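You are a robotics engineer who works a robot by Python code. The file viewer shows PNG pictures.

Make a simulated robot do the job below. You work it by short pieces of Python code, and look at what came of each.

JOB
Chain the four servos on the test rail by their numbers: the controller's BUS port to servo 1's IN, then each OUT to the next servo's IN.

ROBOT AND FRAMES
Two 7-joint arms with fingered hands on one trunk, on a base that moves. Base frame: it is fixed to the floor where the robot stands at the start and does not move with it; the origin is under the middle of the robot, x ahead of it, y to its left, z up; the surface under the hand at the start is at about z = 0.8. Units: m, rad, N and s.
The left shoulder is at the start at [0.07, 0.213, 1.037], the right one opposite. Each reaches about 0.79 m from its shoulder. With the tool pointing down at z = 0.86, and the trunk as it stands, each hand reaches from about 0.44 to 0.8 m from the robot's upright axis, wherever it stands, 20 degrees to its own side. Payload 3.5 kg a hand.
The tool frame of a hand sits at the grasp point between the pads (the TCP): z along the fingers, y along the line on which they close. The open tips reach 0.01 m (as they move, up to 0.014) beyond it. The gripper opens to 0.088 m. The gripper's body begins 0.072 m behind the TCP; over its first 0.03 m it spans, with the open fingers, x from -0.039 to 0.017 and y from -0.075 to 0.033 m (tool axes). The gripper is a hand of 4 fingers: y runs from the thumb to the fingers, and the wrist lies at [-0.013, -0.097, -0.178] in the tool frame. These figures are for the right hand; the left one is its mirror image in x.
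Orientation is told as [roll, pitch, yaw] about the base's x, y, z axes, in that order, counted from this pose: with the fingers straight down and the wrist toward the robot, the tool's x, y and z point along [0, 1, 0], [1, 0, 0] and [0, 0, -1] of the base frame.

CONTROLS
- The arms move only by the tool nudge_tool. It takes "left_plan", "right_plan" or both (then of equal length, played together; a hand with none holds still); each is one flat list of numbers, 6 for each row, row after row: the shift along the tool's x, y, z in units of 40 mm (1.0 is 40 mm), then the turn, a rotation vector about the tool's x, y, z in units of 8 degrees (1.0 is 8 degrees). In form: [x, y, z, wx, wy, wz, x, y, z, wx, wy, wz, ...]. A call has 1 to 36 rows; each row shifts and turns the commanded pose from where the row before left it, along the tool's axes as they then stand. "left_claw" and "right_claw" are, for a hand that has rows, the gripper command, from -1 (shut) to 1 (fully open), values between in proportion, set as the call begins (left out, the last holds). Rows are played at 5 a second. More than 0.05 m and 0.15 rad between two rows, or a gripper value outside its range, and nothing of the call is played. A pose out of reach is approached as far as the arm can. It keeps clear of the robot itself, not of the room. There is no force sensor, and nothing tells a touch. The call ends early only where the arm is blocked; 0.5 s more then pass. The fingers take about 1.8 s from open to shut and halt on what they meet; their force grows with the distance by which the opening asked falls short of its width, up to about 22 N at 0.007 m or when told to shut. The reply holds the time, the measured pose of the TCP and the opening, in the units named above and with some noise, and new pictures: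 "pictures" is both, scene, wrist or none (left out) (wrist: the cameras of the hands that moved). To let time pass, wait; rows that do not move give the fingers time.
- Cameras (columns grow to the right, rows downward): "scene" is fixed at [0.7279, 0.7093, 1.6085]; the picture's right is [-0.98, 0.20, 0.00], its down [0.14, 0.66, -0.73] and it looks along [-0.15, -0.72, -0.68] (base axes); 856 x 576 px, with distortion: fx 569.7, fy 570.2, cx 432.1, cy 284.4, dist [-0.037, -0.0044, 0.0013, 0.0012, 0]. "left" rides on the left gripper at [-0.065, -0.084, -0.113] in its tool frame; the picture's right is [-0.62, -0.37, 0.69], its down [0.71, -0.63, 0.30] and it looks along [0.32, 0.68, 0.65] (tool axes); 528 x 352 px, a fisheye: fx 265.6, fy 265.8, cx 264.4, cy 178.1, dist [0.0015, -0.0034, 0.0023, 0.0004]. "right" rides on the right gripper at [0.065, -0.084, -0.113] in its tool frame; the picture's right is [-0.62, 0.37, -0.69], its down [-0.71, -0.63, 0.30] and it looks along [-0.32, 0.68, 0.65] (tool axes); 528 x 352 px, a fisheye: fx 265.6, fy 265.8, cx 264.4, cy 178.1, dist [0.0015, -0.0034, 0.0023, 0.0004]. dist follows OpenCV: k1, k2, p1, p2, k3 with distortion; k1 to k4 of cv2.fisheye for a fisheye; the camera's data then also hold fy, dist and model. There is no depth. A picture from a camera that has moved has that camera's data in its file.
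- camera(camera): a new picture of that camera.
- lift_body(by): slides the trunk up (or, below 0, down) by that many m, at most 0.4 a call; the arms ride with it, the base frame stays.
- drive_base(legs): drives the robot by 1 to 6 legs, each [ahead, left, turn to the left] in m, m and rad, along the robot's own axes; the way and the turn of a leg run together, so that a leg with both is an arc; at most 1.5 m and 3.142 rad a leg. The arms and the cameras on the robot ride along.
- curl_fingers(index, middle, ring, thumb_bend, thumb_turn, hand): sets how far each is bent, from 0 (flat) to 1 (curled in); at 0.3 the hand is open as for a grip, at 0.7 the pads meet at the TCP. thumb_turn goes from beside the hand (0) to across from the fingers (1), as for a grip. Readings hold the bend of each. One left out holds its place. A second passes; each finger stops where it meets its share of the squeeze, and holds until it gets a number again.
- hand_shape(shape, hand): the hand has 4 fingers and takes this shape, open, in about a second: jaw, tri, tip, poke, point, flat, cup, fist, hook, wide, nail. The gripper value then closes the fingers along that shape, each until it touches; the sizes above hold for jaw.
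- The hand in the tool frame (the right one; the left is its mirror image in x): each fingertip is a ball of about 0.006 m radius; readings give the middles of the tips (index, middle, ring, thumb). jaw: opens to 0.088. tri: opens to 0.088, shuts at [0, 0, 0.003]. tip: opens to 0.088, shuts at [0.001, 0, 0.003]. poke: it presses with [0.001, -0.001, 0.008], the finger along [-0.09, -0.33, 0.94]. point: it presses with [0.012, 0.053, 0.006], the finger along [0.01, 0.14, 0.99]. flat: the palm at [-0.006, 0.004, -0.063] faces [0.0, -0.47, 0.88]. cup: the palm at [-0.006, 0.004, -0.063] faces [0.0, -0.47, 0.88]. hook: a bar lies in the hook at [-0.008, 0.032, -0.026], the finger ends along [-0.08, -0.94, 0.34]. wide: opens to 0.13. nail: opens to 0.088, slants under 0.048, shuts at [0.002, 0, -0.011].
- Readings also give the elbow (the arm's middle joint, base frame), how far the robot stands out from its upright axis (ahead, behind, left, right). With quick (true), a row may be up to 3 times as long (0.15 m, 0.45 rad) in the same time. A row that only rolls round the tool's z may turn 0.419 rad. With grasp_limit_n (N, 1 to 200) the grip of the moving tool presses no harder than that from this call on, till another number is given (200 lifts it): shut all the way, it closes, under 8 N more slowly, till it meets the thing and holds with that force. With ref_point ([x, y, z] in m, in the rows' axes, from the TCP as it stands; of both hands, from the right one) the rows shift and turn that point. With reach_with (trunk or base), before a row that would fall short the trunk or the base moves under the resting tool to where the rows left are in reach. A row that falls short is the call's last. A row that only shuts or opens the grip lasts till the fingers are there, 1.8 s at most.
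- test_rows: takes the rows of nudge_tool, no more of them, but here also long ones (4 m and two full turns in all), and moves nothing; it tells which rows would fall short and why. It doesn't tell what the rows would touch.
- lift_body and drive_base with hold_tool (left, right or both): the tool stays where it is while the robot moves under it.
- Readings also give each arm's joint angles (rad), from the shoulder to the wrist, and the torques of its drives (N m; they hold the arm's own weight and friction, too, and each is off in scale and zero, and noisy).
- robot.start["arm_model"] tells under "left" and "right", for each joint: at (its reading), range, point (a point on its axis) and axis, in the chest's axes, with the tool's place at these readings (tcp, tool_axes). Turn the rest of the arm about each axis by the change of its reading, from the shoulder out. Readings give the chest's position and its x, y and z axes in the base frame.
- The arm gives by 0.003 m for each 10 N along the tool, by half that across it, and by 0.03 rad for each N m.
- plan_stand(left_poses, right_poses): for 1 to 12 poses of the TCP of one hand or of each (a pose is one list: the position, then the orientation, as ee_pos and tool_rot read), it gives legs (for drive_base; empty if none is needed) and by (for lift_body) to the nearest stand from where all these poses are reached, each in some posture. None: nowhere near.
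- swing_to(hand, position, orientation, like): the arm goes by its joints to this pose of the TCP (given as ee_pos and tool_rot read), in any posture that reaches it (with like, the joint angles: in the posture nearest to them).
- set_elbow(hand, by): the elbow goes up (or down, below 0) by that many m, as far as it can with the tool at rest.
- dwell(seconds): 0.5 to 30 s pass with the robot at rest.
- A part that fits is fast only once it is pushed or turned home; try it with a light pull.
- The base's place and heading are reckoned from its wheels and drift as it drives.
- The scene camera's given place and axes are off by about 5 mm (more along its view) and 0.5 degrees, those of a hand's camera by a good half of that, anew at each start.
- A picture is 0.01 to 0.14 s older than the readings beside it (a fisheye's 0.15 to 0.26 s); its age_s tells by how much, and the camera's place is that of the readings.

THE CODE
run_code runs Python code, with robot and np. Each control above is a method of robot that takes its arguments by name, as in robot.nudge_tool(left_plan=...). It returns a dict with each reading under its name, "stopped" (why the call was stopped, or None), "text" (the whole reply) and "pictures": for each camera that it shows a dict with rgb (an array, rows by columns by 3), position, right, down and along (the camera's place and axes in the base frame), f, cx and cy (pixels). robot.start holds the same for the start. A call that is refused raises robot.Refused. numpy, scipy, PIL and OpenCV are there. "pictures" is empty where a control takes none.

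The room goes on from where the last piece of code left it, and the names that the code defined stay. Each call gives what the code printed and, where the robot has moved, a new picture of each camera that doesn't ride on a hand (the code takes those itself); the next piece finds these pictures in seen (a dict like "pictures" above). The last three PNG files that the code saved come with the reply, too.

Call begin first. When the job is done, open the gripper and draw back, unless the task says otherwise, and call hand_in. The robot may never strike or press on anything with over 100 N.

Request:
begin()

```text
The code runs in /workdir/runs/start0.
clock: 0.0
left_ee_pos: [0.5563, -0.0076, 1.1441]
left_tool_rot: [0.003, 0.0, -0.002]
left_opening: 0.0876
left_shape: jaw
left_bend: [0.3, 0.3, 0.3, 0.3, 0.97]
left_fingertips: [[-0.0053, 0.0485, 0.0018], [0.0089, 0.0506, 0.0031], [0.0233, 0.0504, 0.0], [-0.0001, -0.0492, 0.001]]
left_joint angles: [2.745, -0.236, 0.567, 1.091, 0.654, -0.927, -0.058]
left_joint torques: [7.48, 7.13, 0.67, -5.39, -0.17, 0.27, 0.17]
left_elbow: [0.2004, 0.1288, 1.2879]
right_ee_pos: [0.4322, -0.36, 1.1605]
right_tool_rot: [0.0, 0.003, -0.001]
right_opening: 0.0875
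right_shape: jaw
right_bend: [0.3, 0.3, 0.3, 0.3, 0.97]
right_fingertips: [[0.0051, 0.0487, 0.0017], [-0.0088, 0.0499, 0.003], [-0.0232, 0.0503, 0.0], [-0.0001, -0.0491, 0.0007]]
right_joint angles: [2.964, -0.14, -1.011, 1.59, -1.124, -0.73, 0.168]
right_joint torques: [6.96, -2.96, -1.35, -5.39, 0.16, 0.38, -0.04]
right_elbow: [0.1383, -0.1962, 1.3259]
trunk travel left (down, up): [-0.6, 0.24]
robot x, y, heading: [-0.0022, -0.0, 0.001]
stands out: [0.62, 0.265, 0.276, 0.423]
chest position: [0.0027, -0.0012, 1.0363]
chest axes: [[1.0, 0.0, -0.0025], [0.0, 1.0, 0.0011], [0.0025, -0.0011, 1.0]]
at 0 s; pictures: scene
```

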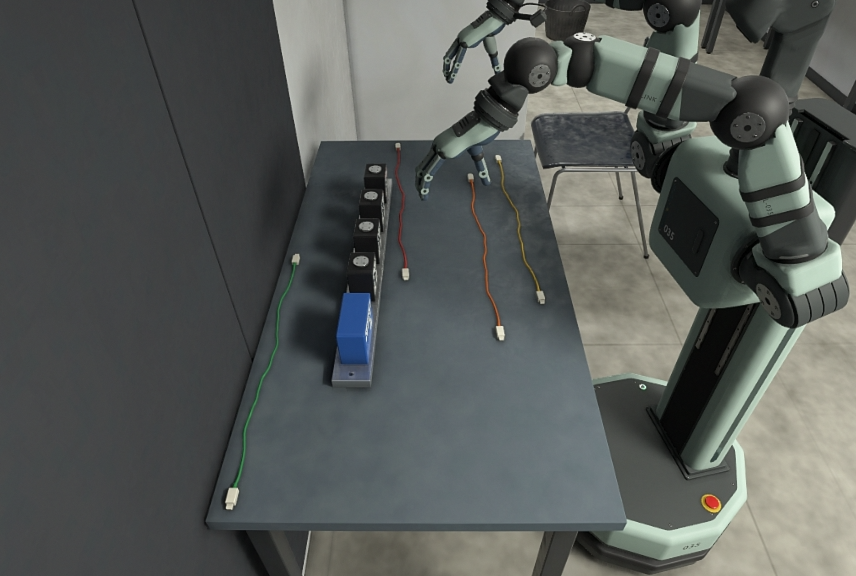

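```python
import json
from PIL import Image
s=robot.start
print(s.keys())
for k,v in s.items():
    if k not in('pictures','text'): print(k,v)
print({k:{kk:(vv if kk!='rgb' else vv.shape) for kk,vv in v.items()} for k,v in s['pictures'].items()})
for c in ['left','right']:
    r=robot.camera(camera=c)
    p=r['pictures'][c]
    print({kk:(vv if kk!='rgb' else vv.shape) for kk,vv in p.items()})
    Image.fromarray(p['rgb']).resize((1056,704),Image.LANCZOS).save(c+'.png')
im=Image.fromarray(s['pictures']['scene']['rgb']).crop((260,120,580,420)).resize((1280,1200),Image.LANCZOS);im.save('sc.png')
```

```text
dict_keys(['stopped', 'text', 'clock', 'left_ee_pos', 'left_tool_rot', 'left_opening', 'left_shape', 'left_bend', 'left_fingertips', 'left_joint angles', 'left_joint torques', 'left_elbow', 'right_ee_pos', 'right_tool_rot', 'right_opening', 'right_shape', 'right_bend', 'right_fingertips', 'right_joint angles', 'right_joint torques', 'right_elbow', 'trunk travel left (down, up)', 'robot x, y, heading', 'stands out', 'chest position', 'chest axes', 'pictures', 'arm_model'])
stopped None
clock 0.0
left_ee_pos [0.5563, -0.0076, 1.1441]
left_tool_rot [0.003, 0.0, -0.002]
left_opening 0.0876
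left_shape jaw
left_bend [0.3, 0.3, 0.3, 0.3, 0.97]
left_fingertips [[-0.0053, 0.0485, 0.0018], [0.0089, 0.0506, 0.0031], [0.0233, 0.0504, 0.0], [-0.0001, -0.0492, 0.001]]
left_joint angles [2.745, -0.236, 0.567, 1.091, 0.654, -0.927, -0.058]
left_joint torques [7.48, 7.13, 0.67, -5.39, -0.17, 0.27, 0.17]
left_elbow [0.2004, 0.1288, 1.2879]
right_ee_pos [0.4322, -0.36, 1.1605]
right_tool_rot [0.0, 0.003, -0.001]
right_opening 0.0875
right_shape jaw
right_bend [0.3, 0.3, 0.3, 0.3, 0.97]
right_fingertips [[0.0051, 0.0487, 0.0017], [-0.0088, 0.0499, 0.003], [-0.0232, 0.0503, 0.0], [-0.0001, -0.0491, 0.0007]]
right_joint angles [2.964, -0.14, -1.011, 1.59, -1.124, -0.73, 0.168]
right_joint torques [6.96, -2.96, -1.35, -5.39, 0.16, 0.38, -0.04]
right_elbow [0.1383, -0.1962, 1.3259]
trunk travel left (down, up) [-0.6, 0.24]
robot x, y, heading [-0.0022, -0.0, 0.001]
stands out [0.62, 0.265, 0.276, 0.423]
chest position [0.0027, -0.0012, 1.0363]
chest axes [[1.0, 0.0, -0.0025], [0.0, 1.0, 0.0011], [0.0025, -0.0011, 1.0]]
arm_model {'left': {'at': [2.74575, -0.23579, 0.56741, 1.09083, 0.65432, -0.92607, -0.05707], 'range': [[-1.15192, 2.96706], [-0.40143, 2.56563], [-2.56563, 2.56563], [0.03491, 2.51327], [-1.46608, 1.46608], [-2.00713, 2.00713], [-3.00197, 3.00197]], 'point': [[0.0674, 0.1465, 0.0002], [0.0674, 0.214, 0.0001], [0.1004, 0.1934, 0.0796], [0.1986, 0.1303, 0.2525], [0.3801, 0.0047, 0.2871], [0.4524, 0.0079, 0.2875], [0.4857, 0.0079, 0.2437]], 'axis': [[0.0, -1.0, 0.0011], [-0.9236, 0.0004, 0.3833], [-0.3727, 0.2326, -0.8983], [0.572, 0.8199, -0.025], [-0.0068, 0.0352, 0.9994], [0.0453, -0.9983, 0.0355], [-0.6057, 0.0008, 0.7957]], 'slides': [False, False, False, False, False, False, False], 'tcp': [0.5501, -0.0048, 0.1101], 'tool_axes': [[0.0, 1.0, -0.0009], [1.0,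 0.0, 0.0049], [0.0049, -0.0009, -1.0]]}, 'right': {'at': [2.96427, -0.14032, -1.01072, 1.58912, -1.12434, -0.72955, 0.16755], 'range': [[-1.15192, 2.96706], [-0.40143, 2.56563], [-2.56563, 2.56563], [0.03491, 2.51327], [-1.46608, 1.46608], [-2.00713, 2.00713], [-3.00197, 3.00197]], 'point': [[0.0674, -0.1443, 0.0005], [0.0674, -0.2117, 0.0006], [0.0827, -0.1993, 0.0869], [0.134, -0.1944, 0.289], [0.259, -0.3772, 0.3188], [0.3295, -0.3692, 0.3046], [0.3628, -0.3693, 0.2608]], 'axis': [[0.0, -1.0, 0.0011], [0.9847, -0.0002, -0.174], [0.1723, 0.1409, 0.9749], [0.8214, 0.5258, -0.2212], [-0.1822, -0.1255, -0.9752], [0.1328, -0.9859, 0.1021], [0.6049, -0.0009, -0.7963]], 'slides': [False, False, False, False, False, False, False], 'tcp': [0.4271, -0.3568, 0.1271], 'tool_axes': [[0.0, 1.0, -0.0012], [1.0, 0.0, 0.0038], [0.0038, -0.0012, -1.0]]}}
{'scene': {'position': array([0.7279, 0.7093, 1.6085]), 'right': array([-0.9798,  0.1999,  0.    ]), 'down': array([ 0.1356,  0.6644, -0.735 ]), 'along': array([-0.1469, -0.7201, -0.6781]), 'f': 569.7, 'cx': 432.1, 'cy': 284.4, 'fy': 570.2, 'dist': array([-0.037 , -0.0044,  0.0013,  0.0012,  0.    ]), 'model': 'radial', 'age_s': 0.102, 'rgb': (576, 856, 3)}, 'right': {'position': array([ 0.3482, -0.2943,  1.2749]), 'right': array([ 0.3704, -0.6205,  0.6912]), 'down': array([-0.6292, -0.715 , -0.3047]), 'along': array([ 0.6833, -0.322 , -0.6553]), 'f': 265.6, 'cx': 264.4, 'cy': 178.1, 'fy': 265.8, 'dist': array([ 0.0015, -0.0034,  0.0023,  0.0004]), 'model': 'fisheye', 'age_s': 0.208, 'rgb': (352, 528, 3)}, 'left': {'position': array([ 0.4733, -0.072 ,  1.2586]), 'right': array([-0.3693, -0.62  , -0.6923]), 'down': array([-0.6297,  0.7148, -0.3042]), 'along': array([ 0.6834,  0.3236, -0.6544]), 'f': 265.6, 'cx': 264.4, 'cy': 178.1, 'fy':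 265.8, 'dist': array([ 0.0015, -0.0034,  0.0023,  0.0004]), 'model': 'fisheye', 'age_s': 0.177, 'rgb': (352, 528, 3)}}
{'position': array([ 0.4733, -0.072 ,  1.2586]), 'right': array([-0.3693, -0.62  , -0.6923]), 'down': array([-0.6297,  0.7148, -0.3042]), 'along': array([ 0.6834,  0.3236, -0.6544]), 'f': 265.6, 'cx': 264.4, 'cy': 178.1, 'fy': 265.8, 'dist': array([ 0.0015, -0.0034,  0.0023,  0.0004]), 'model': 'fisheye', 'age_s': 0.177, 'rgb': (352, 528, 3)}
{'position': array([ 0.3482, -0.2943,  1.2749]), 'right': array([ 0.3704, -0.6205,  0.6912]), 'down': array([-0.6292, -0.715 , -0.3047]), 'along': array([ 0.6833, -0.322 , -0.6553]), 'f': 265.6, 'cx': 264.4, 'cy': 178.1, 'fy': 265.8, 'dist': array([ 0.0015, -0.0034,  0.0023,  0.0004]), 'model': 'fisheye', 'age_s': 0.208, 'rgb': (352, 528, 3)}
at 0 s; pictures: left.png, right.png, sc.png
```

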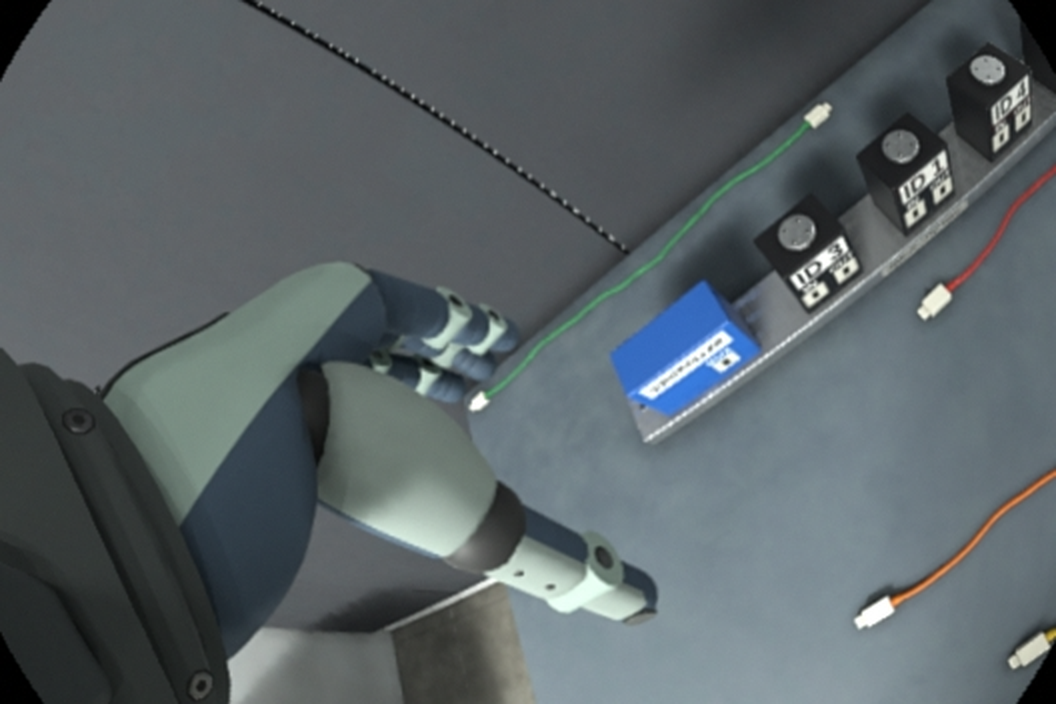

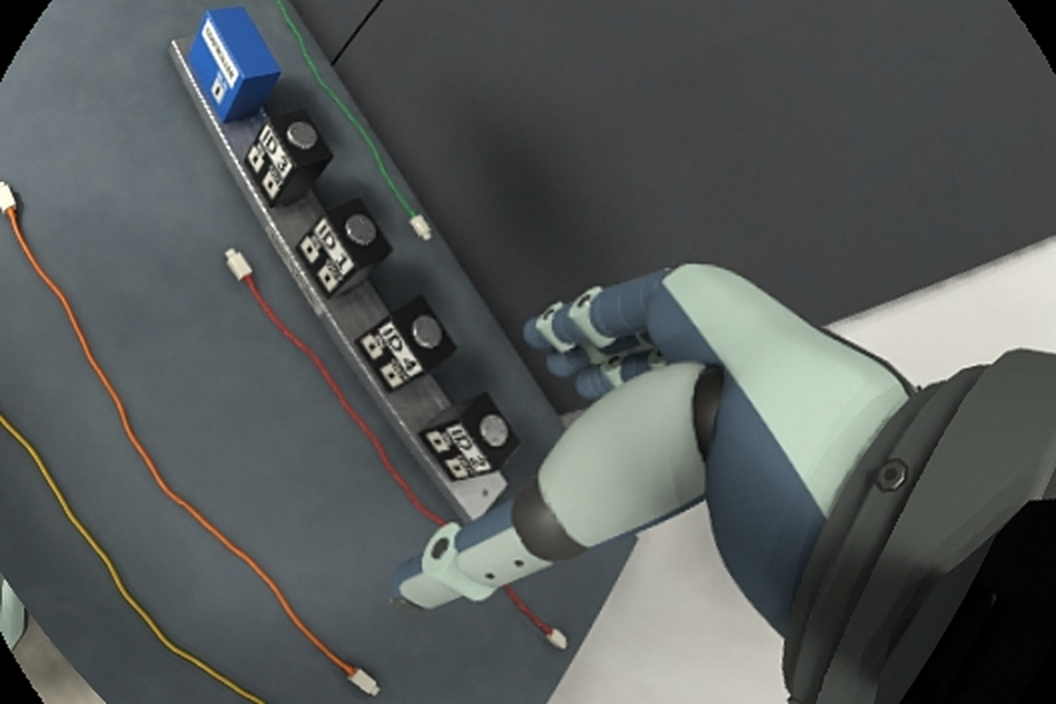

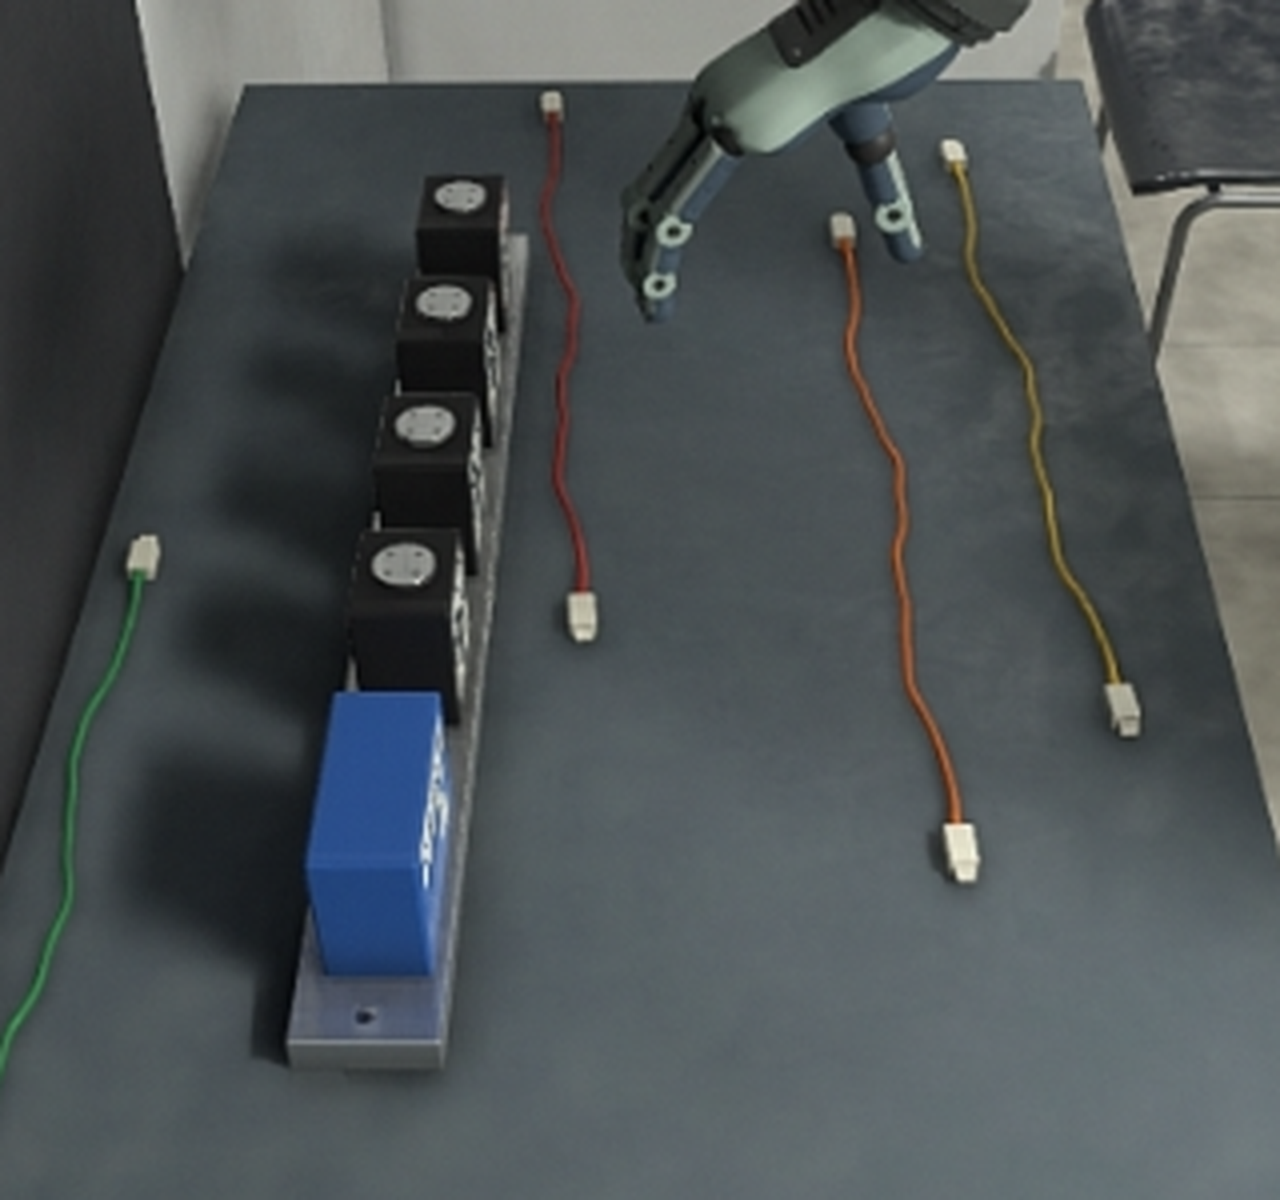

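```python
lib = r'''
import numpy as np, cv2
from PIL import Image, ImageDraw
from scipy.spatial.transform import Rotation as Rot
from scipy.optimize import least_squares
np.set_printoptions(precision=4,suppress=True,linewidth=160)
R0=np.array([[0,1,0],[1,0,0],[0,0,-1.]]).T
def rpy2R(rpy): return Rot.from_euler('xyz',rpy).as_matrix()@R0
def R2rpy(R): return Rot.from_matrix(R@R0.T).as_euler('xyz')
def camK(p): return np.array([[p['f'],0,p['cx']],[0,p.get('fy',p['f']),p['cy']],[0,0,1.]])
def camR(p):
    M=np.array([p['right'],p['down'],p['along']]).T
    U,S,V=np.linalg.svd(M); return U@V
def ray(p,uv):
    uv=np.array(uv,float).reshape(-1,1,2)
    if p['model']=='fisheye':
        x=(uv[:,0,0]-p['cx'])/p['f']; y=(uv[:,0,1]-p['cy'])/p['fy']
        td=np.hypot(x,y); t=td.copy(); k=p['dist']
        for i in range(8):
            t=td/(1+k[0]*t**2+k[1]*t**4+k[2]*t**6+k[3]*t**8)
        s=np.sin(t)/np.maximum(td,1e-9)
        d=np.stack([x*s,y*s,np.cos(t)],1)
    else:
        n=cv2.undistortPoints(uv,camK(p),np.array(p['dist'])).reshape(-1,2)
        d=np.c_[n,np.ones(len(n))]; d/=np.linalg.norm(d,axis=1)[:,None]
    return d@camR(p).T
def proj(p,X):
    X=np.array(X,float); sh=X.shape[:-1]; X=X.reshape(-1,3)
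    c=(X-p['position'])@camR(p)
    if p['model']=='fisheye':
        r=np.hypot(c[:,0],c[:,1]); t=np.arctan2(r,c[:,2]); k=p['dist']
        td=t*(1+k[0]*t**2+k[1]*t**4+k[2]*t**6+k[3]*t**8)
        s=td/np.maximum(r,1e-9)
        uv=np.stack([p['cx']+p['f']*c[:,0]*s,p['cy']+p['fy']*c[:,1]*s],1)
    else:
        x=c[:,0]/c[:,2];y=c[:,1]/c[:,2];k1,k2,p1,p2,k3=p['dist'];r2=x*x+y*y
        g=1+k1*r2+k2*r2**2+k3*r2**3
        uv=np.stack([p['cx']+p['f']*(x*g+2*p1*x*y+p2*(r2+2*x*x)),p['cy']+p['fy']*(y*g+p1*(r2+2*y*y)+2*p2*x*y)],1)
    return uv.reshape(sh+(2,))
def onplane(p,uv,val,ax=2):
    d=ray(p,uv); t=(val-p['position'][ax])/d[:,ax]
    return (p['position']+d*t[:,None]).squeeze()
def tri(obs):
    A=np.zeros((3,3));b=np.zeros(3)
    for p,uv in obs:
        d=ray(p,uv)[0];M=np.eye(3)-np.outer(d,d);A+=M;b+=M@p['position']
    X=np.linalg.solve(A,b)
    return X,[np.round(proj(p,X)-uv,1) for p,uv in obs]
def ortho(p,o,u,v,w,h,res):
    """picture of plane: centre o, u right, v down, size w,h in m"""
    a=(np.arange(int(round(w/res)))+.5)*res-w/2; b=(np.arange(int(round(h/res)))+.5)*res-h/2
    X=np.array(o)+a[None,:,None]*np.array(u)+b[:,None,None]*np.array(v)
    uv=proj(p,X).astype(np.float32)
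    return cv2.remap(p['rgb'],uv[...,0],uv[...,1],cv2.INTER_CUBIC)
def save(name,a,scale=1):
    im=Image.fromarray(a)
    if scale!=1: im=im.resize((int(im.width*scale),int(im.height*scale)),Image.BICUBIC)
    im.save(name)
def crop(p,c,r,s=8,grid=True):
    a=p['rgb']; cx,cy=int(round(c[0])),int(round(c[1]))
    n=2*r*s
    g=(np.arange(n)+.5)/s-r
    U,V=np.meshgrid(cx+g,cy+g)
    out=cv2.remap(a,U.astype(np.float32),V.astype(np.float32),cv2.INTER_CUBIC)
    if grid:
        st=10 if r<=60 else 20
        for x in range(cx-r,cx+r):
            if x%st==0:
                px=int((x-cx+r)*s); cv2.line(out,(px,0),(px,8),(255,255,0),1); cv2.putText(out,str(x),(px+2,20),0,.4,(255,255,0),1)
        for y in range(cy-r,cy+r):
            if y%st==0:
                py=int((y-cy+r)*s); cv2.line(out,(0,py),(8,py),(255,255,0),1); cv2.putText(out,str(y),(10,py+4),0,.4,(255,255,0),1)
    return out
'''
open('lib.py','w').write(lib); exec(lib)
S0=robot.start['pictures']['scene'];L0=robot.start['pictures']['left'];R0p=robot.start['pictures']['right']
sc={'green_far':(296,259),'green_near':(232,497),'red_l':(405,274),'red_r':(398,146),'or_l':(500,333),'or_r':(470,177),'ye_l':(541,297),'ye_r':(498,158)}
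for k,v in sc.items(): print(k,onplane(S0,v,0.805))
print('table',[onplane(S0,v,0.8) for v in [(206,523),(626,522),(321,141),(530,140)]])
print(tri([(S0,(405.5,274)),(L0,(467.5,150.5)),(R0p,(118.5,132))]))
print(tri([(S0,(296,259)),(L0,(409,57.5)),(R0p,(210,113))]))
print(tri([(S0,(500,333)),(L0,(438,306))]))
print('horn3',tri([(S0,(360.5,261)),(L0,(398,115.5)),(R0p,(150.5,67.5))]))
print('horn1',tri([(S0,(366,226)),(L0,(450,73)),(R0p,(180,114.5))]))
print('horn4',tri([(S0,(371,195.5)),(L0,(493.5,34.5)),(R0p,(213,165.5))]))
print('horn2',tri([(S0,(375,169)),(R0p,(247,215))]))
print('bus',tri([(L0,(363,180.5)),(R0p,(109,45))]))
print('3in',tri([(L0,(407,147)),(R0p,(128,79.5))]))
print('3out',tri([(L0,(423,135)),(R0p,(135.5,94))]))
print('1in',tri([(L0,(457.5,106)),(R0p,(154.5,124))]))
print('1out',tri([(L0,(471,95)),(R0p,(163.5,139))]))
print('4in',tri([(L0,(501,68)),(R0p,(187,174))]))
print('4out',tri([(L0,(511,58)),(R0p,(196,188))]))
```

```text
green_far [ 0.8298 -0.2842  0.805 ]
green_near [0.9401 0.2539 0.805 ]
red_l [ 0.6037 -0.1874  0.805 ]
red_r [ 0.533 -0.73   0.805]
or_l [0.4544 0.0154 0.805 ]
or_r [ 0.3737 -0.5305  0.805 ]
ye_l [ 0.3445 -0.0629  0.805 ]
ye_r [ 0.2742 -0.6094  0.805 ]
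table [array([0.9771, 0.285 , 0.8   ]), array([0.3788, 0.4043, 0.8   ]), array([ 0.7459, -0.8139,  0.8   ]), array([ 0.1513, -0.6975,  0.8   ])]
(array([ 0.6112, -0.1991,  0.8027]), [array([-4.8, -2.3]), array([2.1, 4.3]), array([-1.7,  0.1])])
(array([ 0.8383, -0.2961,  0.8071]), [array([-4.2, -3.6]), array([2.6, 3. ]), array([-1.7, -0.6])])
(array([0.4592, 0.0085, 0.799 ]), [array([-3.7, -0.1]), array([1.1, 4. ])])
horn3 (array([ 0.7036, -0.1491,  0.8972]), [array([-4.6, -2.8]), array([3.3, 4.5]), array([-1.2, -0.9])])
horn1 (array([ 0.6799, -0.2603,  0.8978]), [array([-4.2, -3.1]), array([3. , 4.3]), array([-1.8, -0.5])])
horn4 (array([ 0.656 , -0.371 ,  0.8991]), [array([-4. , -3.4]), array([3.3, 4.5]), array([-2. , -0.6])])
horn2 (array([ 0.6296, -0.4816,  0.8966]), [array([-2.3, -2.6]), array([-4.2,  1.1])])
bus (array([ 0.714 , -0.0308,  0.837 ]), [array([0.4, 1. ]), array([ 0.9, -0.3])])
3in (array([ 0.6943, -0.1286,  0.8366]), [array([0.5, 1.2]), array([ 1. , -0.3])])
3out (array([ 0.6878, -0.1643,  0.8329]), [array([0.6, 1.3]), array([ 1.1, -0.4])])
1in (array([ 0.6658, -0.2417,  0.8451]), [array([0.7, 1.4]), array([ 1.2, -0.5])])
1out (array([ 0.6602, -0.276 ,  0.8415]), [array([0.6, 1.3]), array([ 1.1, -0.4])])
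4in (array([ 0.6433, -0.3578,  0.843 ]), [array([0.5, 1. ]), array([ 0.8, -0.4])])
4out (array([ 0.6377, -0.3903,  0.8415]), [array([0.7, 1.3]), array([ 1.2, -0.5])])
at 0 s; pictures: none, as the robot has not moved
```

```python
lib2 = r'''
LAST={}
def upd(r):
    for k,v in r.items():
        if k not in ('pictures','text'): LAST[k]=v
    return r
def pose(h,r=None):
    r=r or LAST
    return np.array(r[h+'_ee_pos'],float),rpy2R(r[h+'_tool_rot'])
def rows_between(p0,Ra,p1,Rb,step=0.03,astep=0.12,nmin=1):
    rv=Rot.from_matrix(Ra.T@Rb).as_rotvec()
    n=int(max(nmin,np.ceil(np.linalg.norm(p1-p0)/step),np.ceil(np.linalg.norm(rv)/astep)))
    rows=[];R=Ra
    for i in range(n):
        rows.append(list(R.T@((p1-p0)/n)/0.04)+list(np.degrees(rv/n)/8))
        R=R@Rot.from_rotvec(rv/n).as_matrix()
    return rows
def flat(rows): return [float(x) for r in rows for x in r]
def play(h,rows,**kw):
    r=None
    for i in range(0,len(rows),36):
        r=upd(robot.nudge_tool(**{h+'_plan':flat(rows[i:i+36])},**kw))
        if r['stopped']: print('STOPPED',r['stopped']); break
    return r
def move(h,p1=None,R1=None,step=0.03,astep=0.12,quiet=False,**kw):
    p0,Ra=pose(h)
    p1=p0 if p1 is None else np.array(p1,float); R1=Ra if R1 is None else R1
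    r=play(h,rows_between(p0,Ra,p1,R1,step,astep),**kw)
    p,R=pose(h)
    if not quiet: print(h,'at',p,'err mm',np.round((p-p1)*1000,1),'deg',np.round(np.degrees(Rot.from_matrix(R@R1.T).as_rotvec()),1),'open',r[h+'_opening'],'t',r['clock'])
    return r
def test(h,wps):
    p0,Ra=pose(h);rows=[]
    for p1,R1 in wps:
        rows+=rows_between(p0,Ra,np.array(p1,float),R1,0.1,0.3);p0,Ra=np.array(p1,float),R1
    return robot.test_rows(**{h+'_plan':flat(rows)})['text']
PICS=[]
def snap(h,wait=0):
    if wait: upd(robot.dwell(seconds=wait))
    r=robot.camera(camera=h); upd(r); p=r['pictures'][h]; p['cam']=h
    if h!='scene':
        p['tp'],p['tR']=pose(h)
    p['id']=len(PICS); PICS.append(p); return p
def Rz(d): return Rot.from_euler('z',d,degrees=True).as_matrix()
def Ry(d): return Rot.from_euler('y',d,degrees=True).as_matrix()
def Rx(d): return Rot.from_euler('x',d,degrees=True).as_matrix()
'''
open('lib2.py','w').write(lib2); exec(lib2)
upd(robot.start)
r=robot.camera(camera='left'); print(r.keys()); print(r['text'])
print(test('left',[([0.56,-0.08,0.95],Rz(-12)@R0),([0.56,-0.08,0.86],Rz(-12)@R0)]))
```

```text
dict_keys(['stopped', 'text', 'taken', 'pictures'])
taken
every row is in reach
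left fingertips at the last pose, as now bent (base frame): [[0.606, -0.094, 0.859], [0.609, -0.081, 0.858], [0.612, -0.067, 0.861], [0.51, -0.069, 0.86]]
at 0 s; pictures: scene
```

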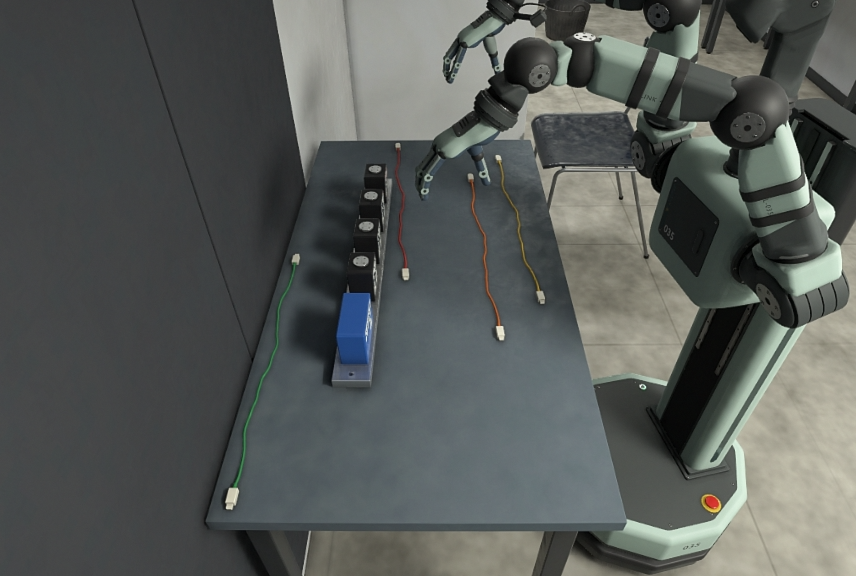

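```python
move('left',[0.56,-0.08,0.97],Rz(-12)@R0)
a=snap('left',0.5)
move('left',[0.58,-0.08,0.86],Rz(-12)@R0)
b=snap('left',0.5)
save('a.png',a['rgb'],2.5);save('b.png',b['rgb'],2.5)
print(b['position'],LAST['left_joint angles'],LAST['chest position'])
```

```text
left at [ 0.5598 -0.0822  0.9687] err mm [-0.2 -2.2 -1.3] deg [-0.1 -0.1  0.1] open 0.0876 t 2.0
left at [ 0.5786 -0.0757  0.8626] err mm [-1.4  4.3  2.6] deg [-0.2 -0.2  0.3] open 0.0876 t 4.5
[ 0.4824 -0.1231  0.9757] [2.267, -0.279, 0.663, 1.381, 0.538, -0.183, 0.024] [0.003, -0.0014, 1.0363]
at 5 s; pictures: scene, a.png, b.png
```

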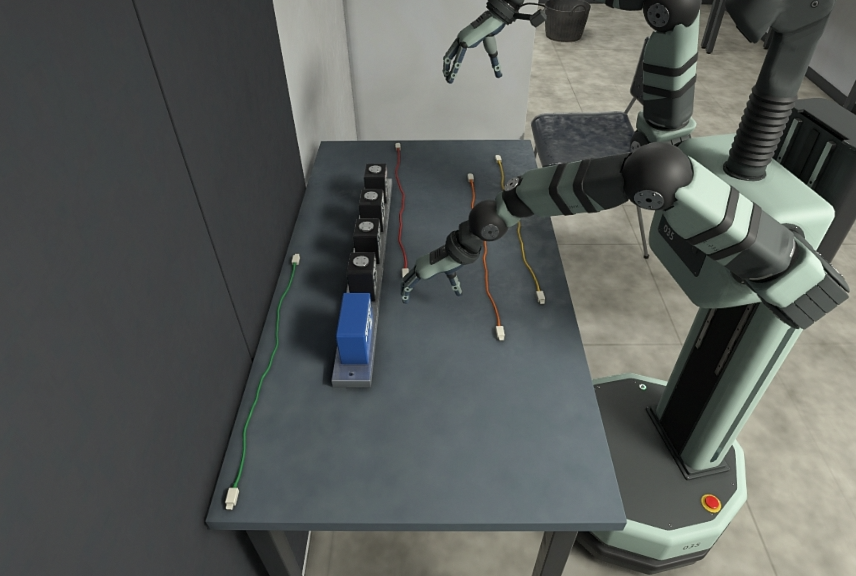

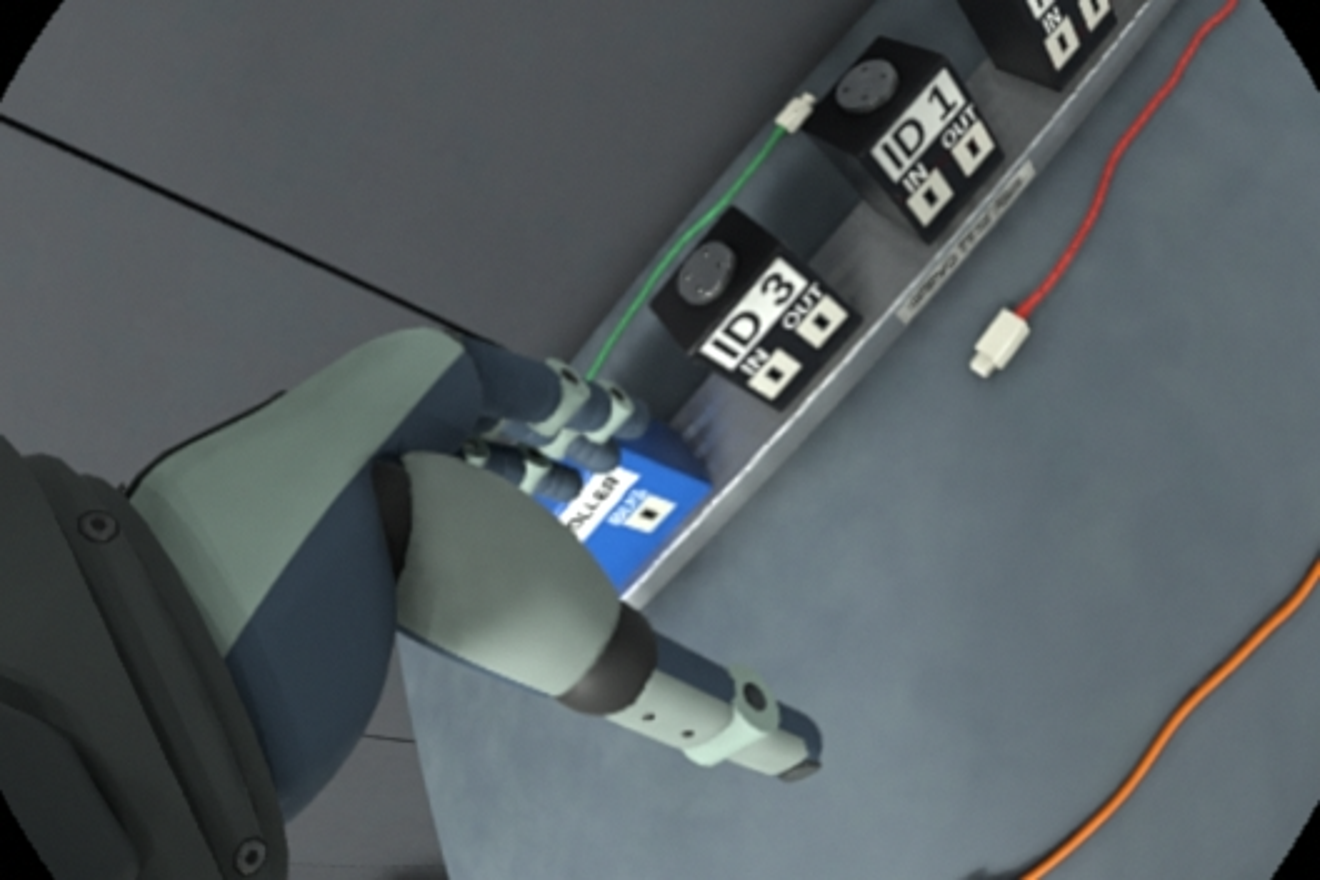

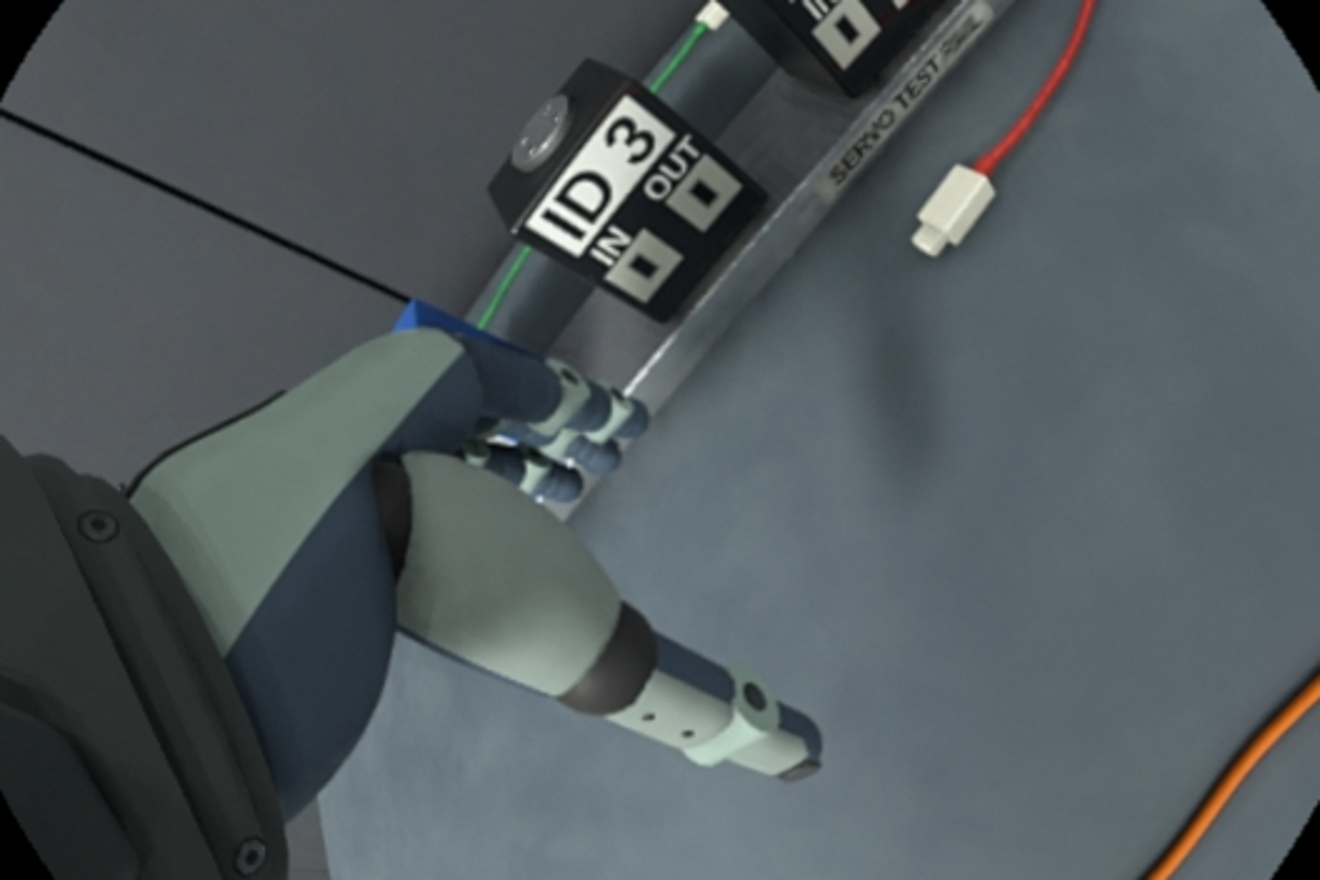

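```python
P=[];
for i in range(10):
    r=upd(robot.dwell(seconds=0.5)); P.append(r['left_ee_pos']+r['left_tool_rot']+r['left_joint angles']+r['left_joint torques'])
P=np.array(P);print(P.mean(0));print(P.std(0))
ps=[snap('left') for i in range(6)]
print(np.array([p['position'] for p in ps]))
avg=dict(ps[0]);avg['rgb']=np.mean([p['rgb'] for p in ps],0).round().astype(np.uint8)
print(np.std([p['rgb'] for p in ps],0).mean())
save('a.png',np.hstack([crop(avg,(381,83),30,10),crop(avg,(268,92),30,10)]))
print(tri([(a,(773/2.5-.3,375/2.5-.3)),(b,(644/2.5-.3,265/2.5-.3))]))
print(tri([(a,(822/2.5-.3,323/2.5-.3)),(b,(704/2.5-.3,193/2.5-.3))]))
print(tri([(a,(930/2.5-.3,199/2.5-.3)),(b,(846/2.5-.3,29/2.5-.3))]))
print(tri([(a,(1003/2.5-.3,337/2.5-.3)),(b,(958/2.5-.3,203/2.5-.3))]))
```

```text
[ 0.5785 -0.0758  0.8623 -0.002  -0.002  -0.206   2.267  -0.279   0.663   1.381   0.538  -0.183   0.0244  9.484   5.789   2.439  -4.371  -0.132   0.279
  0.167 ]
[0.     0.     0.     0.     0.     0.     0.     0.     0.     0.     0.     0.     0.0008 0.0557 0.0474 0.0239 0.0432 0.016  0.003  0.0046]
[[ 0.4823 -0.1231  0.9757]
 [ 0.4823 -0.1231  0.9757]
 [ 0.4823 -0.1231  0.9757]
 [ 0.4823 -0.1231  0.9757]
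 [ 0.4823 -0.1231  0.9757]
 [ 0.4823 -0.1231  0.9757]]
4.952555388700115
(array([ 0.6978, -0.1305,  0.8418]), [array([ 1.1, -1.2]), array([-1.4,  1.7])])
(array([ 0.6867, -0.1647,  0.8441]), [array([ 1. , -0.9]), array([-1.4,  1.3])])
(array([ 0.6669, -0.2438,  0.8468]), [array([ 1.4, -0.6]), array([-1.8,  0.8])])
(array([ 0.6205, -0.2079,  0.8012]), [array([ 1.4, -0.4]), array([-1.9,  0.6])])
at 10 s; pictures: scene, a.png
```

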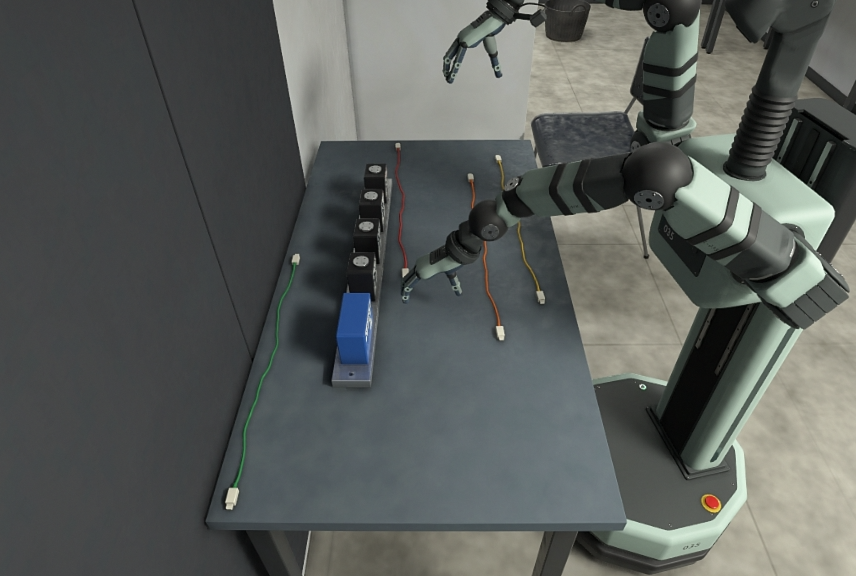

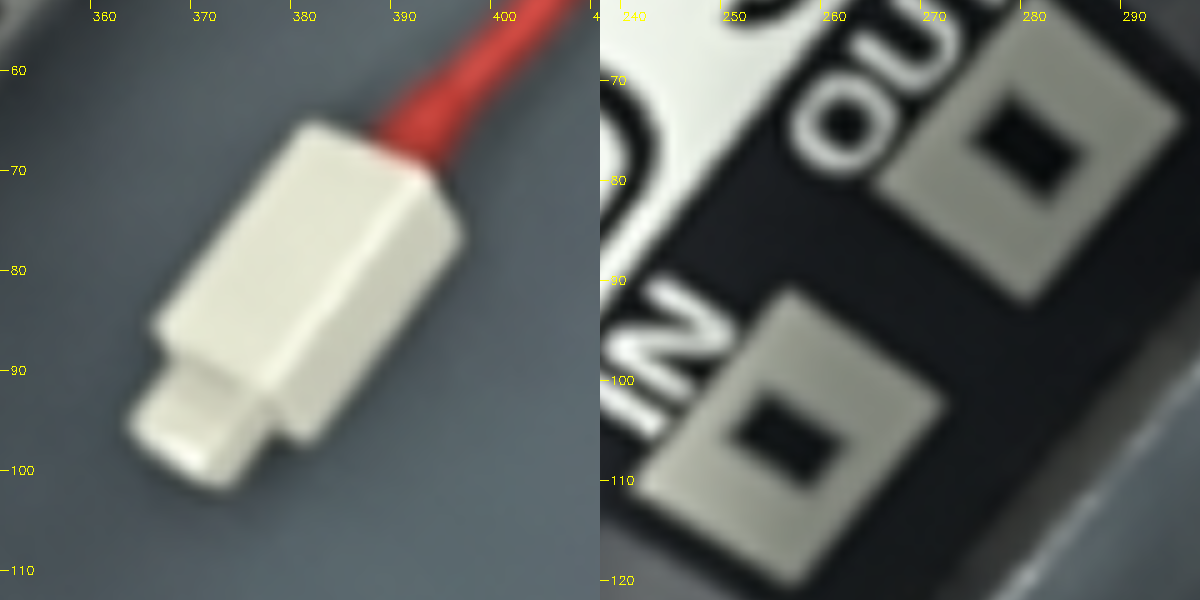

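```python
th=np.radians(-12.5); n=np.array([np.cos(th),np.sin(th),0]); rl=np.array([-np.sin(th),np.cos(th),0]); ez=np.array([0,0,1.])
A=ortho(avg,[0.692,-0.1476,0.855],-rl,-ez,0.09,0.09,0.00015)
B=ortho(avg,[0.6205,-0.2079,0.808],-rl,-n,0.09,0.09,0.00015)
save('a.png',np.hstack([A,B]))
print(test('left',[([0.58,-0.12,0.85],Rz(-12)@Rx(-20)@R0)]))
```

```text
every row is in reach
left fingertips at the last pose, as now bent (base frame): [[0.626, -0.137, 0.849], [0.63, -0.124, 0.844], [0.633, -0.11, 0.842], [0.531, -0.111, 0.849]]
at 10 s; pictures: scene, a.png
```

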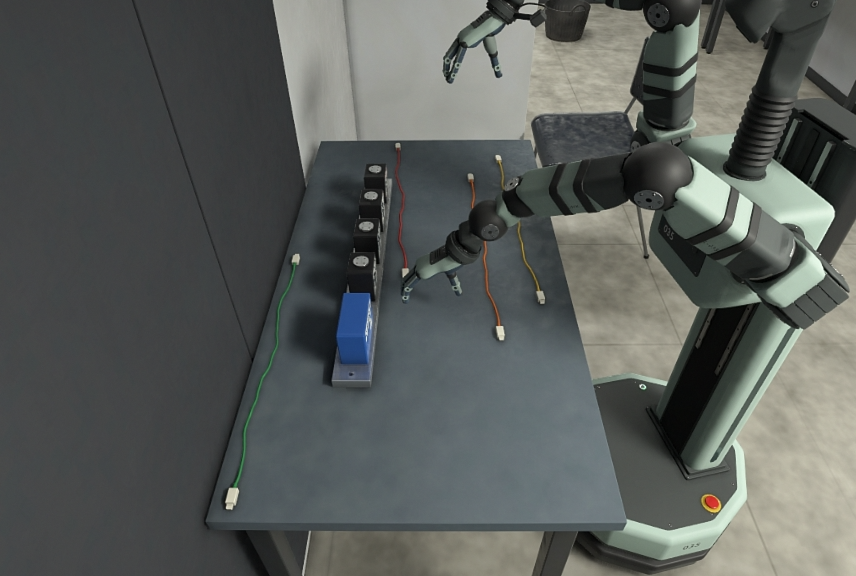

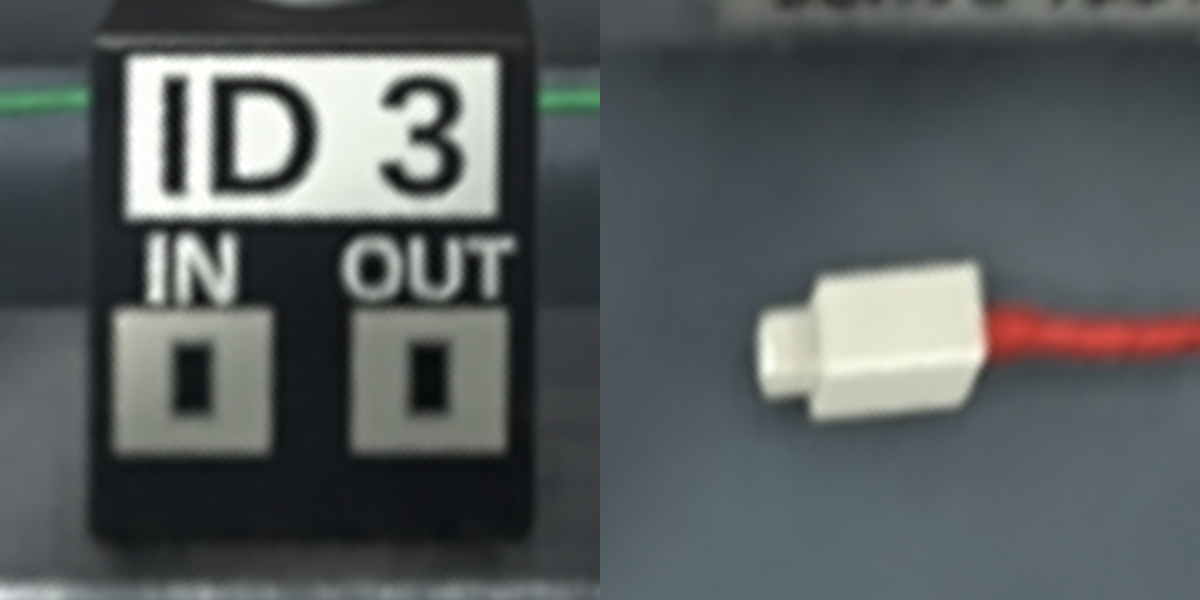

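```python
lib3=r'''
CAMP={'left':np.array([-0.065,-0.084,-0.113]),'right':np.array([0.065,-0.084,-0.113])}
def mount(p):
    return p['tR'].T@(p['position']-p['tp']), p['tR'].T@camR(p)
def snapavg(h,n=4,wait=0.5):
    ps=[snap(h,wait if i==0 else 0) for i in range(n)]
    p=ps[0]; p['rgb']=np.mean([q['rgb'] for q in ps],0).round().astype(np.uint8)
    del PICS[-(n-1):]
    p['q']=LAST.get(h+'_joint angles'); p['chest']=LAST['chest position']; p['chestR']=LAST['chest axes']; p['tips']=LAST.get(h+'_fingertips')
    return p
'''
open('lib3.py','w').write(lib3); exec(lib3)
for p in PICS[:3]: print(mount(p))
for sh in ['tip','nail','tri']:
    r=upd(robot.hand_shape(shape=sh,hand='right'))
    print(sh,r['right_fingertips'],r['right_bend'])
    r=upd(robot.nudge_tool(right_plan=[0]*6,right_claw=-0.68))
    r=upd(robot.dwell(seconds=1))
    print(sh,r['right_fingertips'],r['right_bend'],r['right_opening'])
    p=snapavg('right'); save(sh+'.png',p['rgb'],2)
```

```text
(array([-0.0638, -0.0828, -0.1156]), array([[-0.6219,  0.7123,  0.3255],
       [-0.3653, -0.6315,  0.684 ],
       [ 0.6927,  0.3065,  0.6529]]))
(array([-0.0661, -0.0842, -0.1135]), array([[-0.6184,  0.7155,  0.3251],
       [-0.3707, -0.6304,  0.682 ],
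       [ 0.6929,  0.3012,  0.6551]]))
(array([-0.0662, -0.0843, -0.1134]), array([[-0.6197,  0.714 ,  0.3258],
       [-0.3682, -0.6312,  0.6827],
       [ 0.6931,  0.3031,  0.654 ]]))
tip [[-0.0002, 0.0479, 0.0018], [-0.0077, -0.0031, -0.0378], [-0.0203, -0.0064, -0.0407], [-0.0001, -0.0491, 0.0007]] [0.31, 0.92, 0.91, 0.33, 0.97]
tip [[0.0002, 0.0121, 0.0039], [-0.0083, -0.0023, -0.0391], [-0.0214, -0.0056, -0.0457], [0.0002, -0.0136, 0.0027]] [0.62, 0.93, 0.95, 0.64, 1.0] 0.0116
nail [[-0.0004, 0.0474, 0.0026], [-0.0083, -0.0023, -0.0391], [-0.0214, -0.0056, -0.0457], [0.0002, -0.0492, 0.001]] [0.32, 0.93, 0.95, 0.35, 0.98]
nail [[0.0013, 0.0132, -0.0105], [-0.0077, -0.0024, -0.0402], [-0.0214, -0.0056, -0.0457], [0.0023, -0.0146, -0.0117]] [0.72, 0.93, 0.95, 0.5, 1.0] 0.0145
tri [[0.0047, 0.0488, 0.0024], [-0.007, 0.0462, 0.0044], [-0.0214, -0.0056, -0.0457], [0.0014, -0.049, 0.0018]] [0.31, 0.34, 0.95, 0.34, 0.97]
tri [[0.0074, 0.0118, 0.0041], [-0.0066, 0.0127, 0.0027], [-0.021, -0.0067, -0.0461], [0.0, -0.0136, 0.0034]] [0.63, 0.63, 0.95, 0.64, 1.0] 0.0128
at 25 s; pictures: scene, tip.png, nail.png, tri.png
```

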